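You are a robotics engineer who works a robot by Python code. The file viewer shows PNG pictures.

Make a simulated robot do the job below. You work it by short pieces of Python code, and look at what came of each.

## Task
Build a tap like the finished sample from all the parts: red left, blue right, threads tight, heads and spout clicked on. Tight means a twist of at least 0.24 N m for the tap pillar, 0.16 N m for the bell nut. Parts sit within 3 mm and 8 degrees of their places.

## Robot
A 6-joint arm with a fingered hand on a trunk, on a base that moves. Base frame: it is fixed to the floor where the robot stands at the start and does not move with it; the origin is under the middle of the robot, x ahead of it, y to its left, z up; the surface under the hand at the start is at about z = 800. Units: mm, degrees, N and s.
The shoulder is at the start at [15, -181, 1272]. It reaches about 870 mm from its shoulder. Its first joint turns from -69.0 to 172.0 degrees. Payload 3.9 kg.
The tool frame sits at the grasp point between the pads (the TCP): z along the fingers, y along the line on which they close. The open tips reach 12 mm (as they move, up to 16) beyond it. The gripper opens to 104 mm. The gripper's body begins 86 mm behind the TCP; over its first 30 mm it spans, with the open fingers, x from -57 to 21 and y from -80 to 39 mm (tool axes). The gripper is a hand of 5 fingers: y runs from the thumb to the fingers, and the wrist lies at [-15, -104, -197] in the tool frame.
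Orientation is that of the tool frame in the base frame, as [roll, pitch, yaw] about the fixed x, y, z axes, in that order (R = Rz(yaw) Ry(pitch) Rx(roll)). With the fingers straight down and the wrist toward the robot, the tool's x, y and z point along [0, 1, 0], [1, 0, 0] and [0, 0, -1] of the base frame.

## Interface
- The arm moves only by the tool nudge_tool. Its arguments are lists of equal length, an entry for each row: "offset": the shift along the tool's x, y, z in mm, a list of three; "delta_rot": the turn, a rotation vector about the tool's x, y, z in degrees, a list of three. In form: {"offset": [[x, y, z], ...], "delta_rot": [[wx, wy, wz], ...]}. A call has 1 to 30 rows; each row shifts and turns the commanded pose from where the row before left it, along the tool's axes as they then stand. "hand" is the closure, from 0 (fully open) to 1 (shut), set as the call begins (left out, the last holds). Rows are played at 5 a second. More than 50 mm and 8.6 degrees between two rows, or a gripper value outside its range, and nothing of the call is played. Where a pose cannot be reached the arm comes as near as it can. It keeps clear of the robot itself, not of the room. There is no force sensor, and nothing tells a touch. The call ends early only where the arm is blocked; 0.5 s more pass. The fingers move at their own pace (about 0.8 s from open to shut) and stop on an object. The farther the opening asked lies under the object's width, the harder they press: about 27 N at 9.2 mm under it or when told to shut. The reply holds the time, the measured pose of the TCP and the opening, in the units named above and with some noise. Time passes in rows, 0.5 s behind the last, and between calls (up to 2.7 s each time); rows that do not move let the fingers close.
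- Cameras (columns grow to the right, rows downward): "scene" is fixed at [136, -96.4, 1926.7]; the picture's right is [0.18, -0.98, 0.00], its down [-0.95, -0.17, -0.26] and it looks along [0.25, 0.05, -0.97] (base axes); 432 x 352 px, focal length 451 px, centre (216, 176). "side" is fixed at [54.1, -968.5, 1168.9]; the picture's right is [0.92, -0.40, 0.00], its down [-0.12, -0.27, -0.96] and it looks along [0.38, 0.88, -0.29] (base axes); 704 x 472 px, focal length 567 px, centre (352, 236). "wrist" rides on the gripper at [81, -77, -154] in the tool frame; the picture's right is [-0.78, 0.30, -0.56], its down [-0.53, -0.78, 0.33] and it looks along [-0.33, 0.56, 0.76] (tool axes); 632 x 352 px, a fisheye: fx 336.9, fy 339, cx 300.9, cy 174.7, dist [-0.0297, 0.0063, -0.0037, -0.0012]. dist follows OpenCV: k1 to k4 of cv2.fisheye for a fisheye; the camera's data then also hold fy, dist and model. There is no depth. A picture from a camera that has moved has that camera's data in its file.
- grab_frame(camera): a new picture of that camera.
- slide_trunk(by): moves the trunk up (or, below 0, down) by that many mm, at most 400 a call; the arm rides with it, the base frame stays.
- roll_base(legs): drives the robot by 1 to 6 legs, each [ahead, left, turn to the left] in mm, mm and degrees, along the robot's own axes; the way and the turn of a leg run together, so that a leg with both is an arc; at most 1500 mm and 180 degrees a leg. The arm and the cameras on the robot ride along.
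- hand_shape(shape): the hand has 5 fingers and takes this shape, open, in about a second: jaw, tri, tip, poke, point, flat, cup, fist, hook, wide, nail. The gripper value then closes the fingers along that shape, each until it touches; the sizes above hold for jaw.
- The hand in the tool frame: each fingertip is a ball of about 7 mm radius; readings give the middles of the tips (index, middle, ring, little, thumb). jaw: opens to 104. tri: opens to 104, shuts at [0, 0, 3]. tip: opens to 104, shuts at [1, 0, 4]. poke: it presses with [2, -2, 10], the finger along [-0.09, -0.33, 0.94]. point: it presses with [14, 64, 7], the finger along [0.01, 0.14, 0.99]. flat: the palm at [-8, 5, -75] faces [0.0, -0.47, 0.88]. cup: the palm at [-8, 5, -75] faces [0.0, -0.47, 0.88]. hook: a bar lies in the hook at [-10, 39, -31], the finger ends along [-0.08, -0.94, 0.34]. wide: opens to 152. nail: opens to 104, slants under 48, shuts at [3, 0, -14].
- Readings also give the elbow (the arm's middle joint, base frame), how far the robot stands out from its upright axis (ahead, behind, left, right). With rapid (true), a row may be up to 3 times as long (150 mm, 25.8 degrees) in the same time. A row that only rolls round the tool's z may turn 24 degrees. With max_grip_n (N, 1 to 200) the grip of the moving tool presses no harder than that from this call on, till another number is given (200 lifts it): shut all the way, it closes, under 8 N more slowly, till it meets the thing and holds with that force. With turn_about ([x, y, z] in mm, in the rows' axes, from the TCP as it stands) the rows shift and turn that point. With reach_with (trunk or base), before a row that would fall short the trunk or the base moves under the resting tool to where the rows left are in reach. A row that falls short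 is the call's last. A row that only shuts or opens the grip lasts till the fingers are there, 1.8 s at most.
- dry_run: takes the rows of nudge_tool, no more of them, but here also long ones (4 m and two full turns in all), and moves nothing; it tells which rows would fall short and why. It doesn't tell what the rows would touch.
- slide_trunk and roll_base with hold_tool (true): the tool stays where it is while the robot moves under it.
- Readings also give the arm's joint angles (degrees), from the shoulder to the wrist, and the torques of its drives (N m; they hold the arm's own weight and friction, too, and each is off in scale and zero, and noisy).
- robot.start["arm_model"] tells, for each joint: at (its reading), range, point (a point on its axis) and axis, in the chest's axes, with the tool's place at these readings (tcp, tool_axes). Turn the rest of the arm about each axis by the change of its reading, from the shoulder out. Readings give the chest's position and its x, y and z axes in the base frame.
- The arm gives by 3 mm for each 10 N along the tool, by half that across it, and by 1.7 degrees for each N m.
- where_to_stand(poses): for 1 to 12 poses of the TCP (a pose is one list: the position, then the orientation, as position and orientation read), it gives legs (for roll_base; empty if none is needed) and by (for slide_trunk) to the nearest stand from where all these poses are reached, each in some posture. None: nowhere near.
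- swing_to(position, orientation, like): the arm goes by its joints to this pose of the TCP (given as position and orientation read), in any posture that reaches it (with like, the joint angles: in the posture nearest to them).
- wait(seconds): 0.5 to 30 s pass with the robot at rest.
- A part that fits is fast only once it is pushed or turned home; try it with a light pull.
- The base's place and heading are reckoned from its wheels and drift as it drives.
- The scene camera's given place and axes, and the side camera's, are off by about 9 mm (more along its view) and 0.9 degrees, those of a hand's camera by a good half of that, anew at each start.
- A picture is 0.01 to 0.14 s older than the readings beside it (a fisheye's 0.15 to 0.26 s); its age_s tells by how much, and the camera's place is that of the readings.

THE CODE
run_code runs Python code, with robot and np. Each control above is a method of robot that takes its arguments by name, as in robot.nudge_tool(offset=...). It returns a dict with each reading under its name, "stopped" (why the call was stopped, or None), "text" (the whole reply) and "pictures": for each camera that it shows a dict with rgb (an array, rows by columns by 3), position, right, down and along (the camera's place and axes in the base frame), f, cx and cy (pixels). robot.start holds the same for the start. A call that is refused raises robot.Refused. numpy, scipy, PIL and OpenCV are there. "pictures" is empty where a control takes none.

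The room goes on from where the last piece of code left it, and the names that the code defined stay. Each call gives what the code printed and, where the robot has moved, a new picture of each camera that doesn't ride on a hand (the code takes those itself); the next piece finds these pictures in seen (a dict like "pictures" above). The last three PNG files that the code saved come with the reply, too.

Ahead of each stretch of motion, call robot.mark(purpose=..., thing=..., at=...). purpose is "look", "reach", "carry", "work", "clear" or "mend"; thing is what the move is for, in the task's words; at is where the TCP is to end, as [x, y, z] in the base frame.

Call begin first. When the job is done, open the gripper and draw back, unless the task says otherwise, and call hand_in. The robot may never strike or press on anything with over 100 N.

Request:
begin()

```text
The code runs in /workdir/runs/start0.
time_s: 0.0
position: [458.4, -370.2, 1065.4]
orientation: [180.0, -0.1, 90.0]
width: 103.7
shape: jaw
fingertips: [[6.1, 57.6, 2.6], [-10.9, 58.9, 3.6], [-27.6, 59.3, 0.0], [-43.4, 57.3, -19.7], [-0.2, -59.0, 2.1]]
joint angles: [17.8, 51.8, 0.0, 124.6, 47.4, -92.6, 26.4]
joint torques: [11.79, 10.16, 0.02, 4.72, -1.04, 0.67, 0.14]
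elbow: [101.3, -441.3, 1085.0]
trunk travel left (down, up): [-375.0, 82.0]
robot x, y, heading: [0.8, 3.8, 0.1]
stands out: [535.0, 284.0, 284.0, 525.0]
chest position: [-24.5, -6.2, 1271.8]
chest axes: [[0.9998, 0.0001, -0.0197], [0.0, 1.0, 0.0035], [0.0197, -0.0035, 0.9998]]
at 0 s; pictures: scene, side
```

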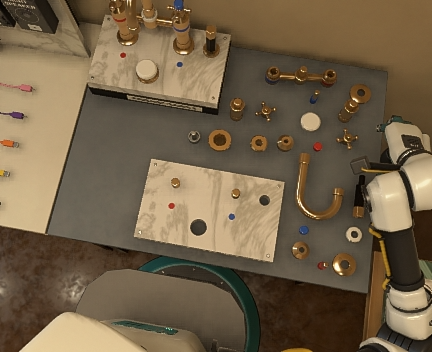

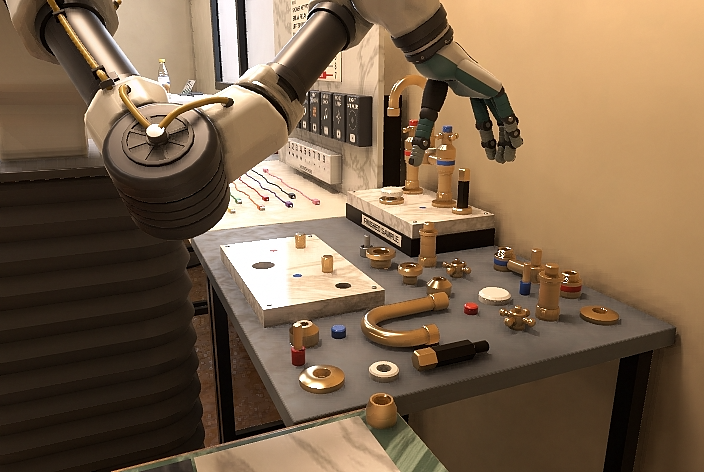

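```python
import cv2, json
from PIL import Image
print(robot.start.keys())
for k,v in robot.start.items():
    if k not in('pictures','text'): print(k, v)
def save(img,name,scale=1,box=None):
    a=img
    if box is not None:
        x0,y0,x1,y1=box; a=a[y0:y1,x0:x1]
    if scale!=1: a=cv2.resize(a,None,fx=scale,fy=scale,interpolation=cv2.INTER_CUBIC)
    Image.fromarray(a).save(name)
r=robot.grab_frame(camera='wrist')
print(r.keys())
w=r['pictures']['wrist']
print({k:v for k,v in w.items() if k!='rgb'})
save(w['rgb'],'w.png',2)
P=robot.start['pictures']
for c in P: print(c,{k:v for k,v in P[c].items() if k!='rgb'})
save(P['scene']['rgb'],'sc.png',4,(70,0,400,300))
save(P['side']['rgb'],'sd.png',3,(200,60,700,440))
```

```text
dict_keys(['stopped', 'text', 'time_s', 'position', 'orientation', 'width', 'shape', 'fingertips', 'joint angles', 'joint torques', 'elbow', 'trunk travel left (down, up)', 'robot x, y, heading', 'stands out', 'chest position', 'chest axes', 'pictures', 'arm_model'])
stopped None
time_s 0.0
position [458.4, -370.2, 1065.4]
orientation [180.0, -0.1, 90.0]
width 103.7
shape jaw
fingertips [[6.1, 57.6, 2.6], [-10.9, 58.9, 3.6], [-27.6, 59.3, 0.0], [-43.4, 57.3, -19.7], [-0.2, -59.0, 2.1]]
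joint angles [17.8, 51.8, 0.0, 124.6, 47.4, -92.6, 26.4]
joint torques [11.79, 10.16, 0.02, 4.72, -1.04, 0.67, 0.14]
elbow [101.3, -441.3, 1085.0]
trunk travel left (down, up) [-375.0, 82.0]
robot x, y, heading [0.8, 3.8, 0.1]
stands out [535.0, 284.0, 284.0, 525.0]
chest position [-24.5, -6.2, 1271.8]
chest axes [[0.9998, 0.0001, -0.0197], [0.0, 1.0, 0.0035], [0.0197, -0.0035, 0.9998]]
arm_model {'at': [17.82, 51.8, 0.0, 124.58, 47.43, -92.59, 26.41], 'range': [[-66.0, 170.0], [-23.0, 147.0], [0.0, 0.0], [2.0, 144.0], [-164.0, 164.0], [-115.0, 115.0], [-172.0, 172.0]], 'point': [[39.3, -107.1, 1.4], [39.3, -176.8, 1.7], [58.1, -255.0, -56.5], [130.4, -437.5, -183.0], [216.8, -413.4, -135.5], [377.7, -376.3, 2.3], [411.7, -376.6, -41.0]], 'axis': [[-0.0001, -1.0, 0.0035], [-0.9518, -0.001, -0.3066], [0.0, 0.0, 0.0], [-0.2409, -0.6158, 0.7502], [0.6761, 0.448, 0.5849], [0.3498, -0.8939, 0.2804], [0.6172, -0.0053, -0.7868]], 'slides': [False, False, False, False, False, False, False], 'tcp': [486.0, -362.6, -193.0], 'tool_axes': [[0.0002, 1.0, -0.0065], [0.9998, -0.0001, 0.0194], [0.0194, -0.0065, -0.9998]]}
dict_keys(['stopped', 'text', 'taken', 'pictures'])
{'position': array([ 381.4, -289.6, 1219.6]), 'right': array([ 0.297 , -0.775 ,  0.5578]), 'down': array([-0.7767, -0.5359, -0.3311]), 'along': array([ 0.5555, -0.3348, -0.7611]), 'f': 336.9, 'cx': 300.9, 'cy': 174.7, 'fy': 339.0, 'dist': array([-0.0297,  0.0063, -0.0037, -0.0012]), 'model': 'fisheye', 'age_s': 0.186}
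scene {'position': array([ 136. ,  -96.4, 1926.7]), 'right': array([ 0.1775, -0.9841,  0.    ]), 'down': array([-0.9509, -0.1715, -0.2576]), 'along': array([ 0.2535,  0.0457, -0.9663]), 'f': 450.6, 'cx': 216.0, 'cy': 176.0, 'age_s': 0.02}
wrist {'position': array([ 381.4, -289.6, 1219.6]), 'right': array([ 0.297 , -0.775 ,  0.5578]), 'down': array([-0.7767, -0.5359, -0.3311]), 'along': array([ 0.5555, -0.3348, -0.7611]), 'f': 336.9, 'cx': 300.9, 'cy': 174.7, 'fy': 339.0, 'dist': array([-0.0297,  0.0063, -0.0037, -0.0012]), 'model': 'fisheye', 'age_s': 0.186}
side {'position': array([  54.1, -968.5, 1168.9]), 'right': array([ 0.9171, -0.3985,  0.    ]), 'down': array([-0.1154, -0.2656, -0.9571]), 'along': array([ 0.3815,  0.8778, -0.2896]), 'f': 567.2, 'cx': 352.0, 'cy': 236.0, 'age_s': 0.041}
at 0 s; pictures: w.png, sc.png, sd.png
```

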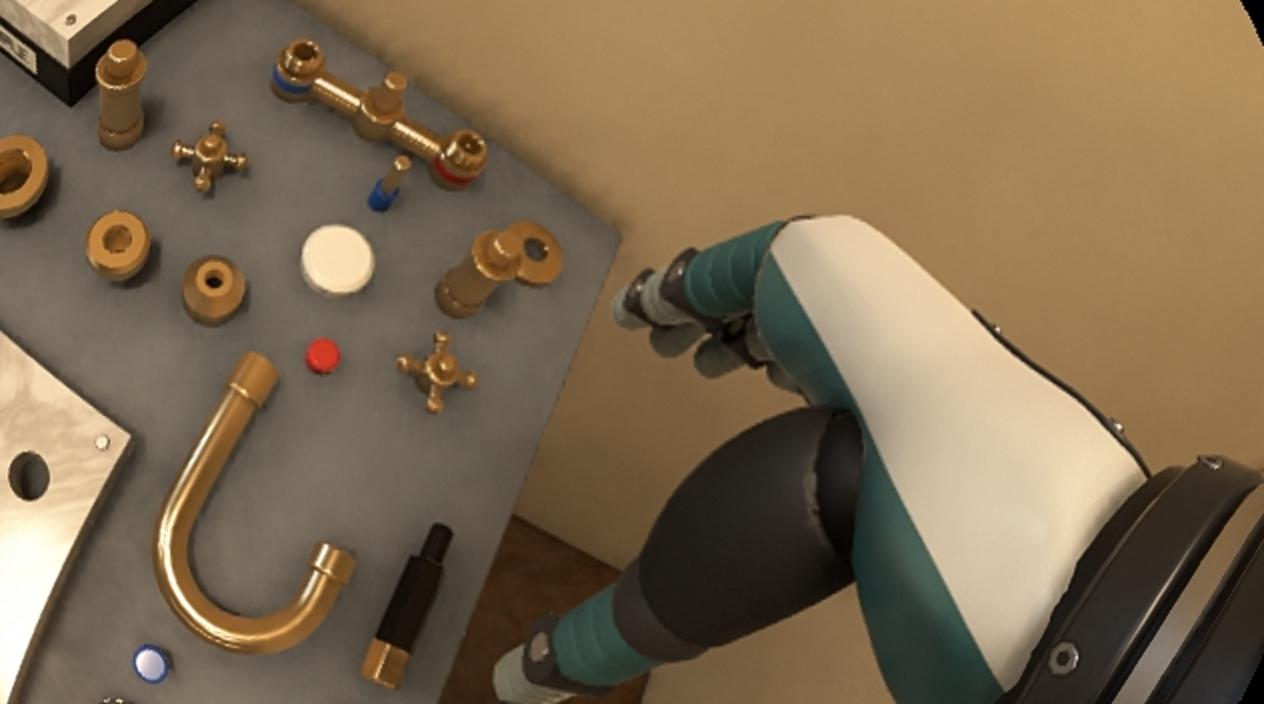

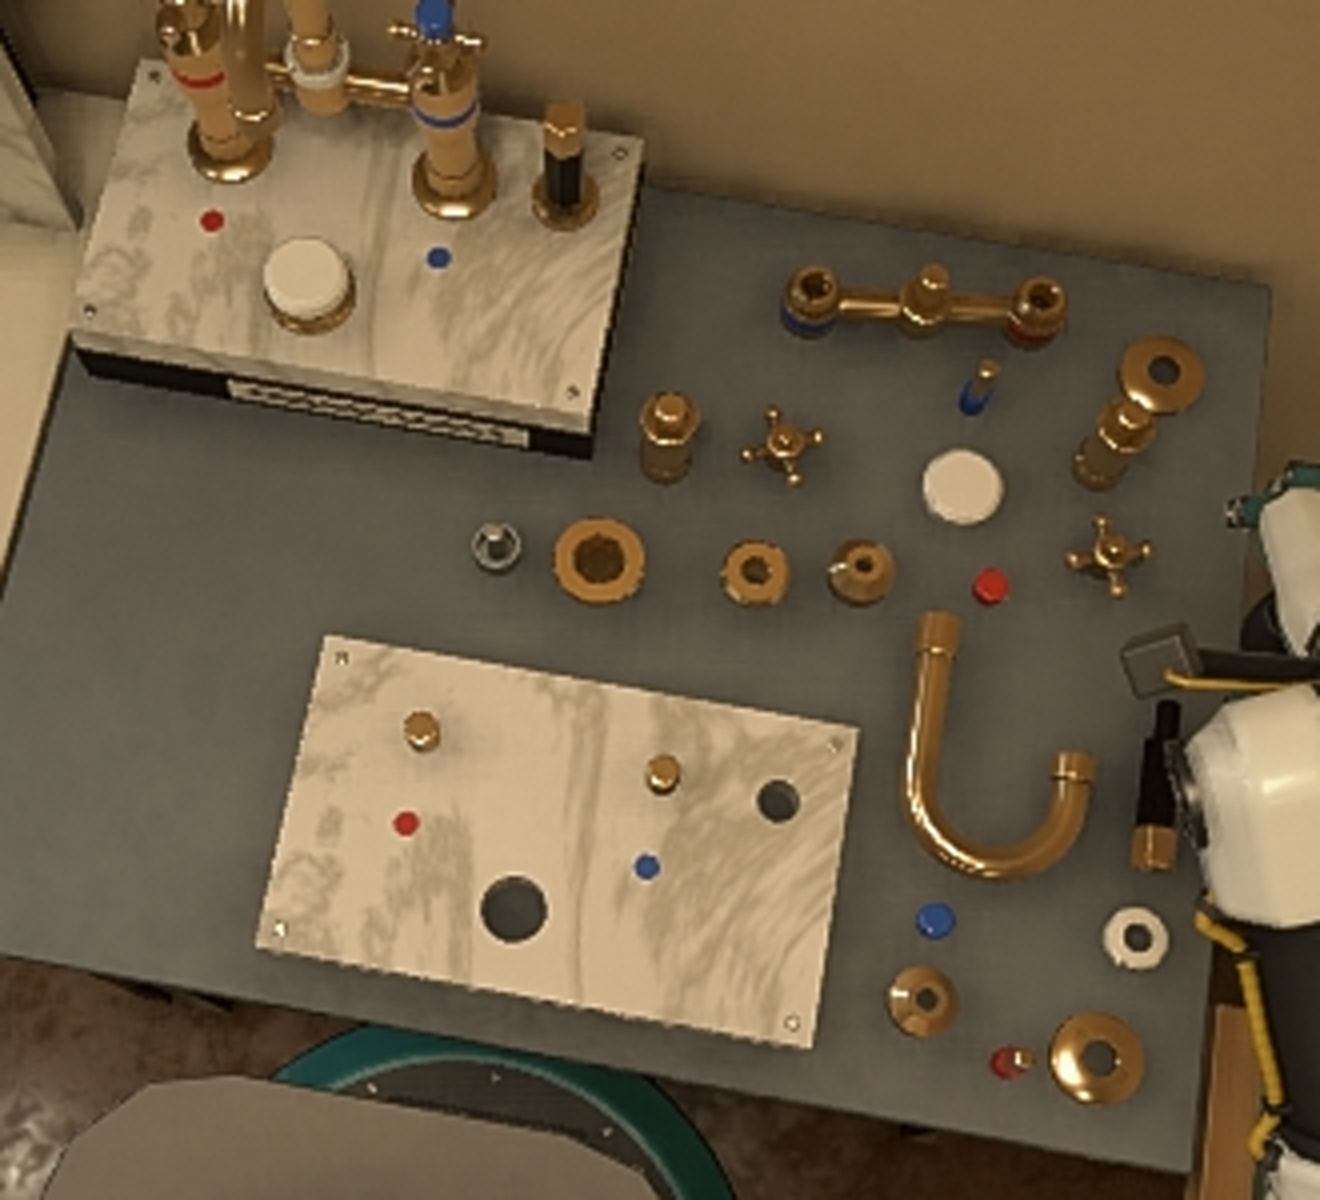

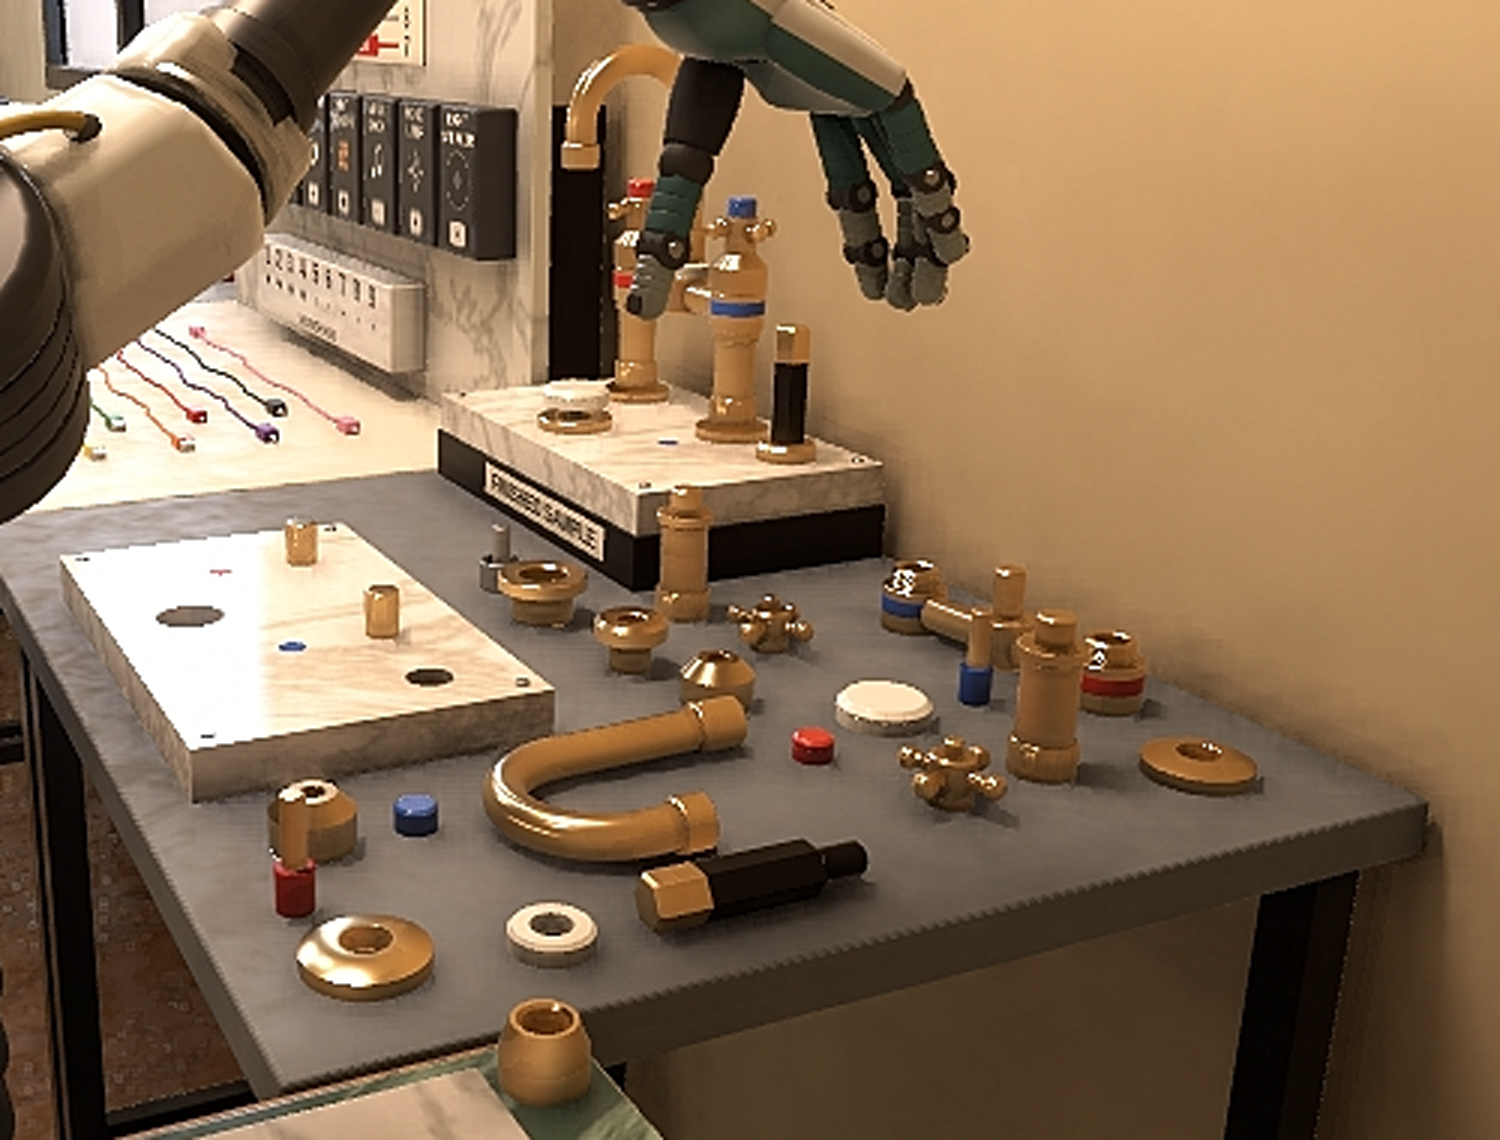

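```python
def avg(cam,n=8):
    acc=None
    for i in range(n):
        p=robot.grab_frame(camera=cam)['pictures'][cam]
        acc=p['rgb'].astype(np.float32) if acc is None else acc+p['rgb']
    q=dict(p); q['rgb']=np.clip(acc/n+0.5,0,255).astype(np.uint8); q['f32']=acc/n
    return q
def crop(img,box,scale,name=None,grid=None,gamma=1.0):
    x0,y0,x1,y1=box
    a=img[y0:y1,x0:x1].astype(np.float32)
    a=cv2.resize(a,None,fx=scale,fy=scale,interpolation=cv2.INTER_LANCZOS4)
    a=np.clip(a,0,255)
    if gamma!=1: a=255*(a/255)**gamma
    a=np.ascontiguousarray(a.astype(np.uint8))
    if grid:
        for x in range((x0//grid+1)*grid,x1,grid):
            X=int((x-x0+0.5)*scale); cv2.line(a,(X,0),(X,8),(0,255,255),1); cv2.putText(a,str(x),(X-12,20),cv2.FONT_HERSHEY_SIMPLEX,0.4,(0,255,255),1)
        for y in range((y0//grid+1)*grid,y1,grid):
            Y=int((y-y0+0.5)*scale); cv2.line(a,(0,Y),(8,Y),(0,255,255),1); cv2.putText(a,str(y),(10,Y+4),cv2.FONT_HERSHEY_SIMPLEX,0.4,(0,255,255),1)
    if name: Image.fromarray(a).save(name)
    return a
SC0=avg('scene',12); SD0=avg('side',12); W0=avg('wrist',12)
crop(SD0['rgb'],(340,65,505,260),7,'a.png',10)
crop(SC0['rgb'],(85,0,240,120),9,'b.png',10)
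crop(SD0['rgb'],(280,300,500,440),7,'c.png',10)
```

```text
at 0 s; pictures: a.png, b.png, c.png
```

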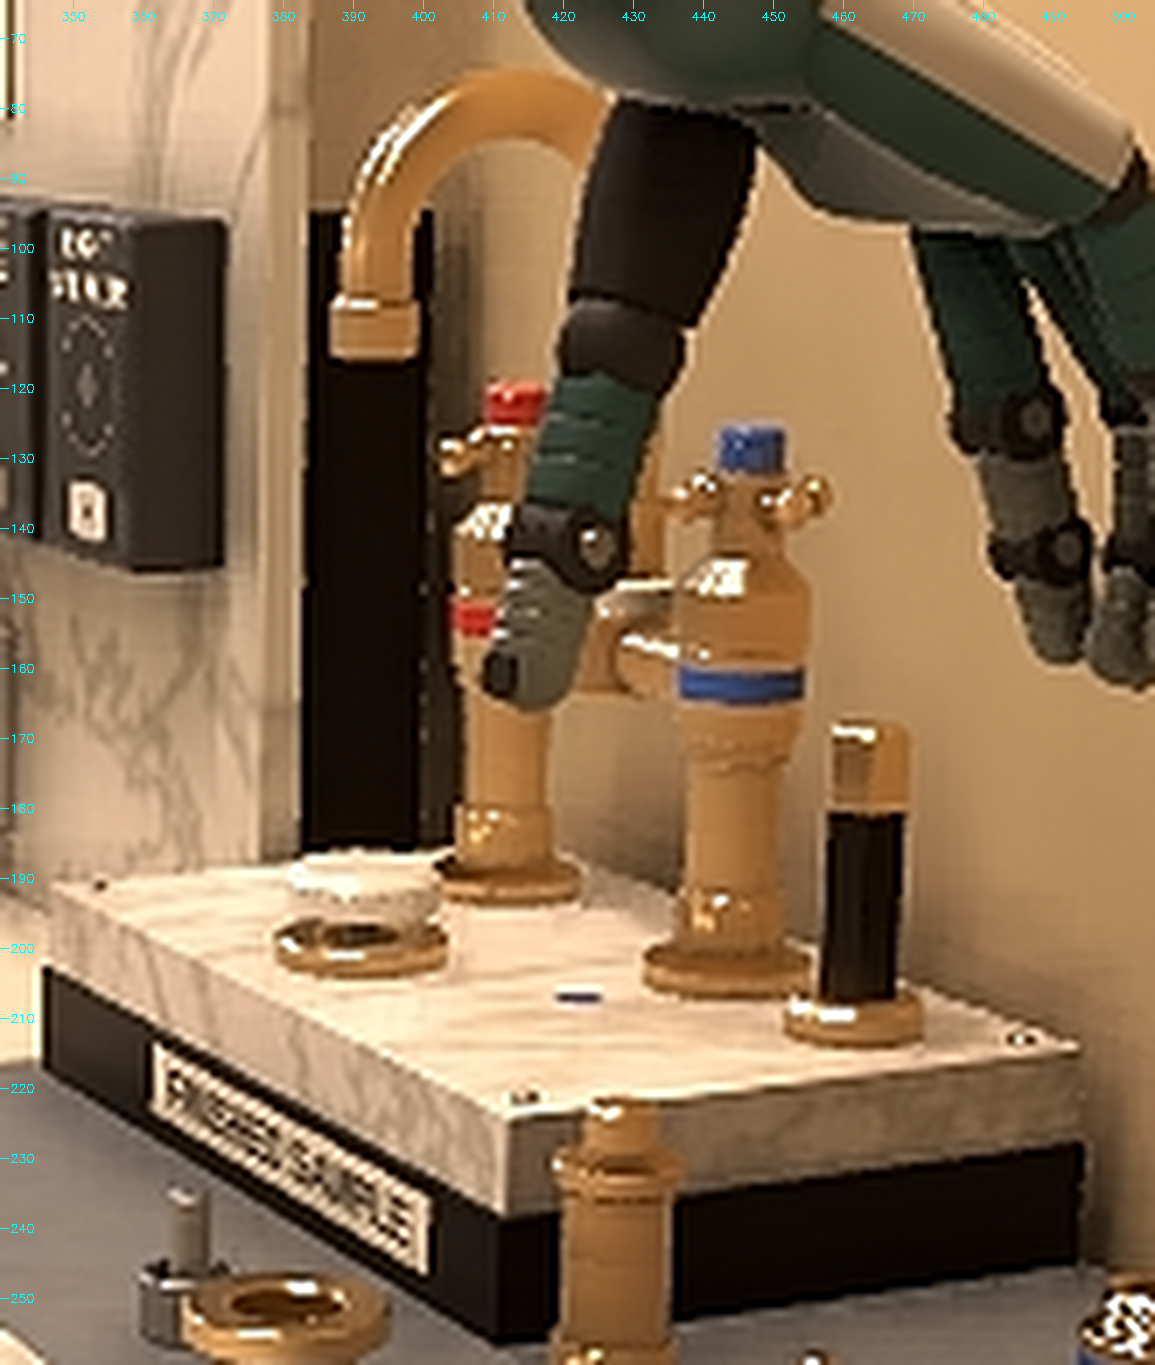

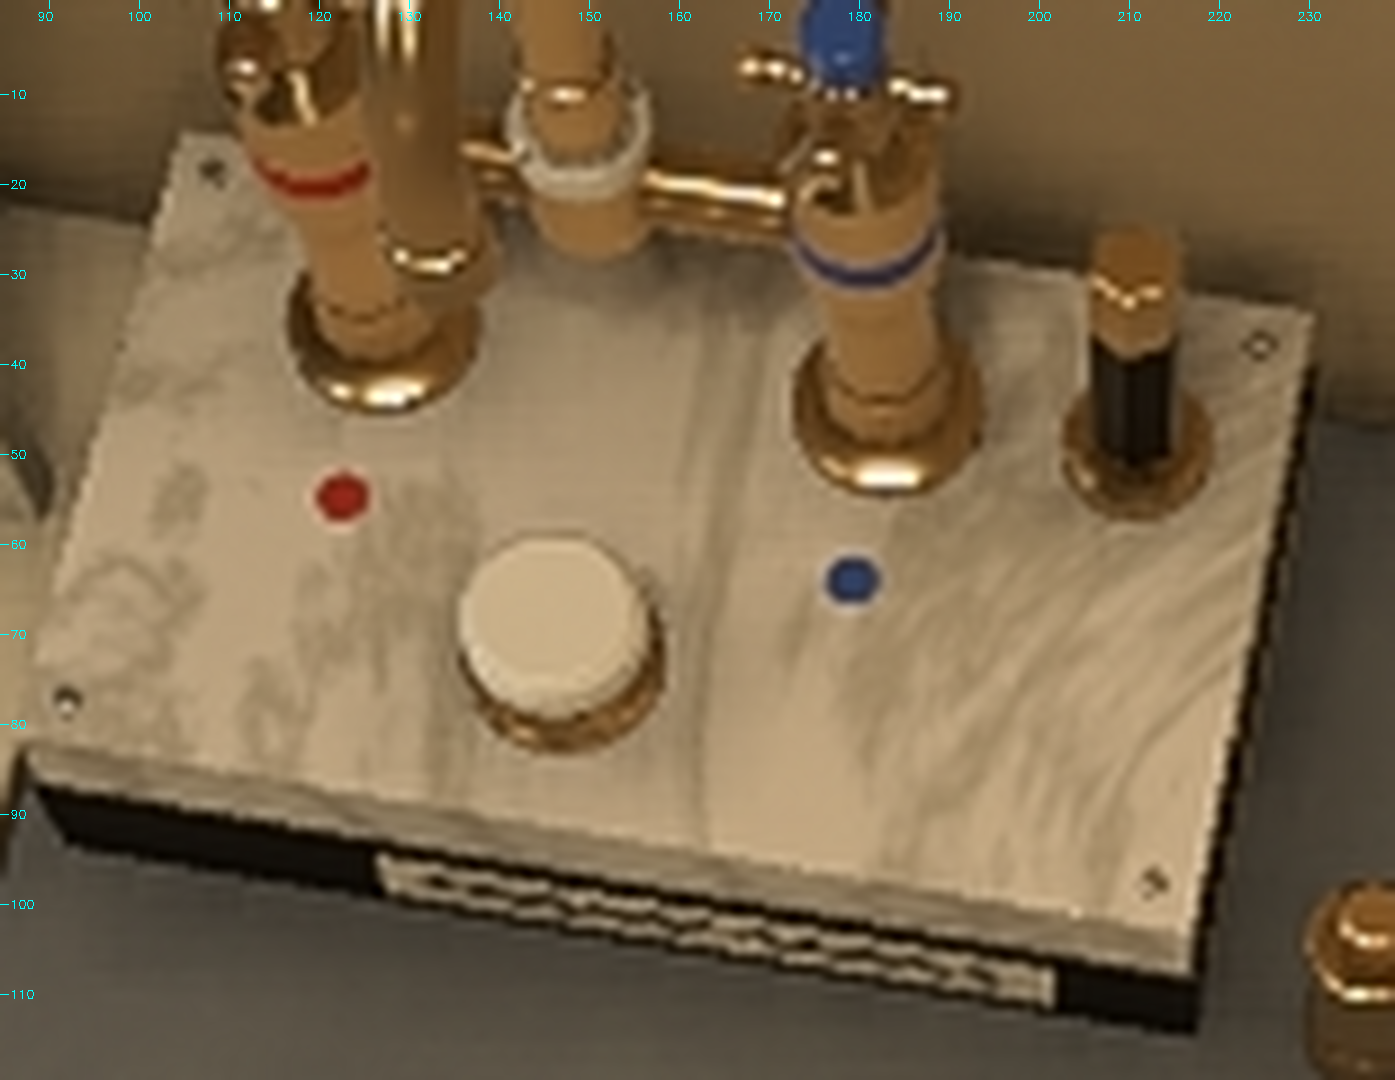

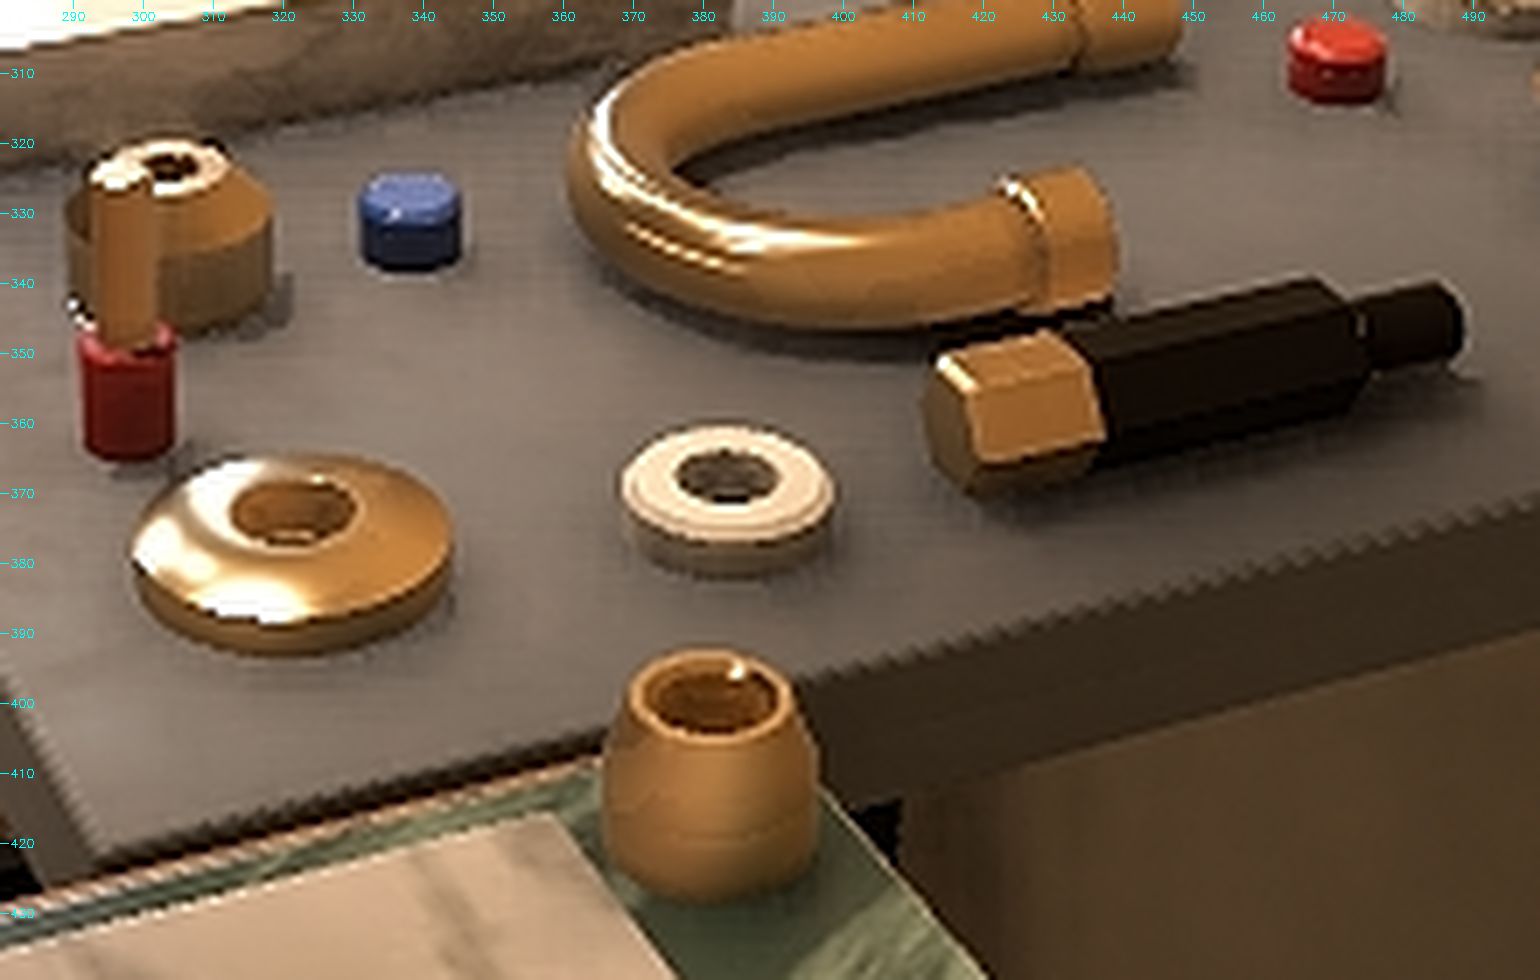

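```python
crop(SD0['rgb'],(345,210,500,325),9,'a.png',10)
crop(SD0['rgb'],(470,235,635,345),9,'b.png',10)
crop(SD0['rgb'],(100,370,480,472),4,'c.png',20)
```

```text
at 0 s; pictures: a.png, b.png, c.png
```

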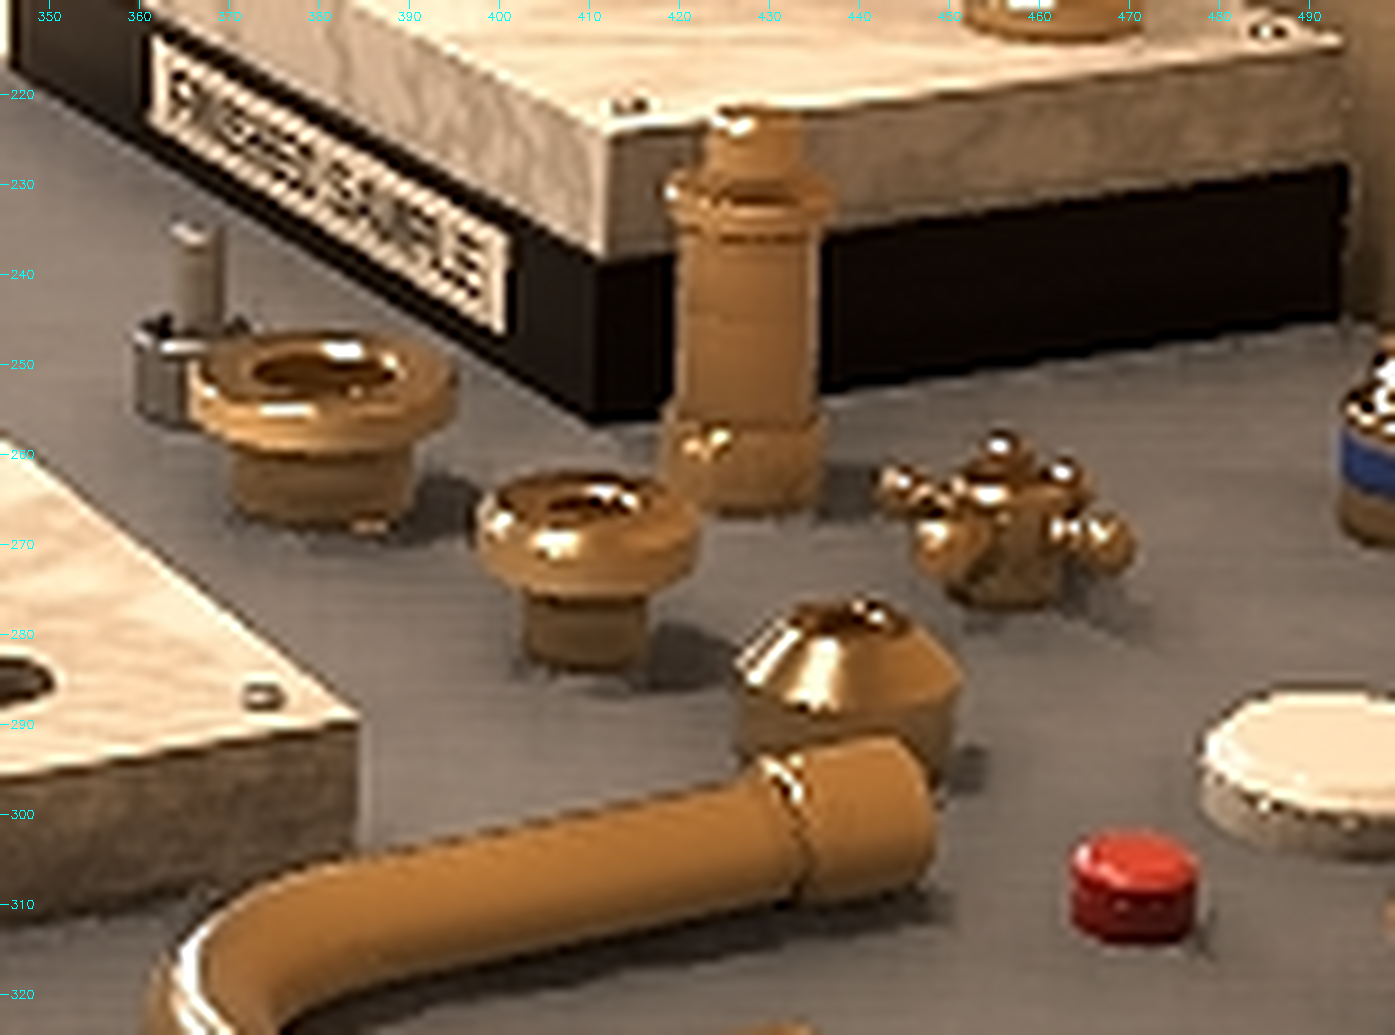

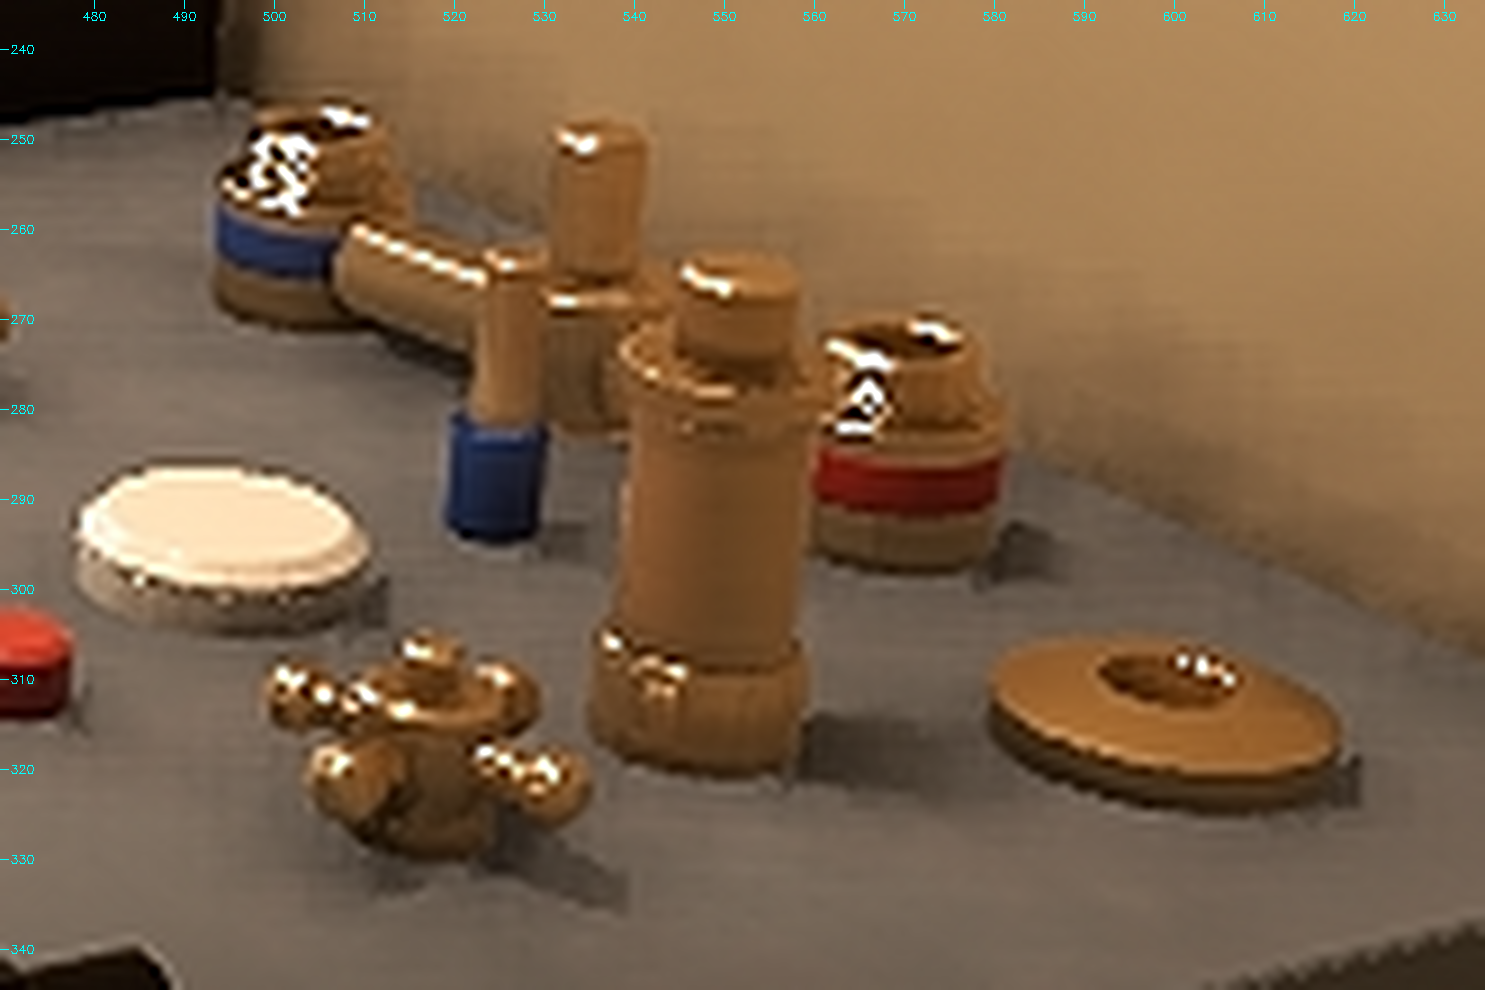

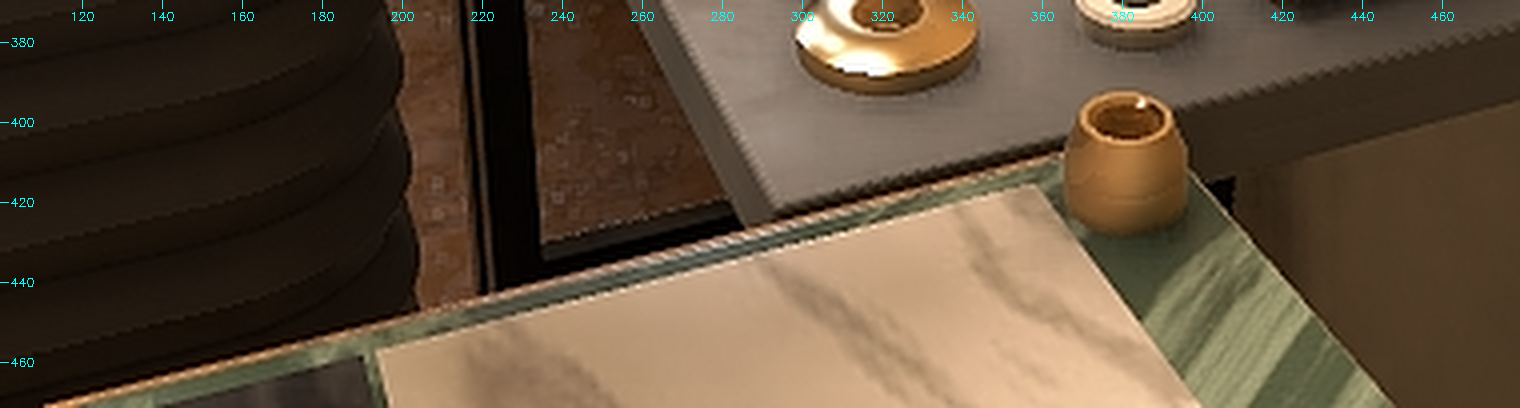

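```python
crop(W0['rgb'],(0,0,160,175),8,'a.png',10)
crop(W0['rgb'],(130,10,300,215),7,'b.png',10)
crop(SC0['rgb'],(180,55,390,290),6,'c.png',10)
```

```text
at 0 s; pictures: a.png, b.png, c.png
```

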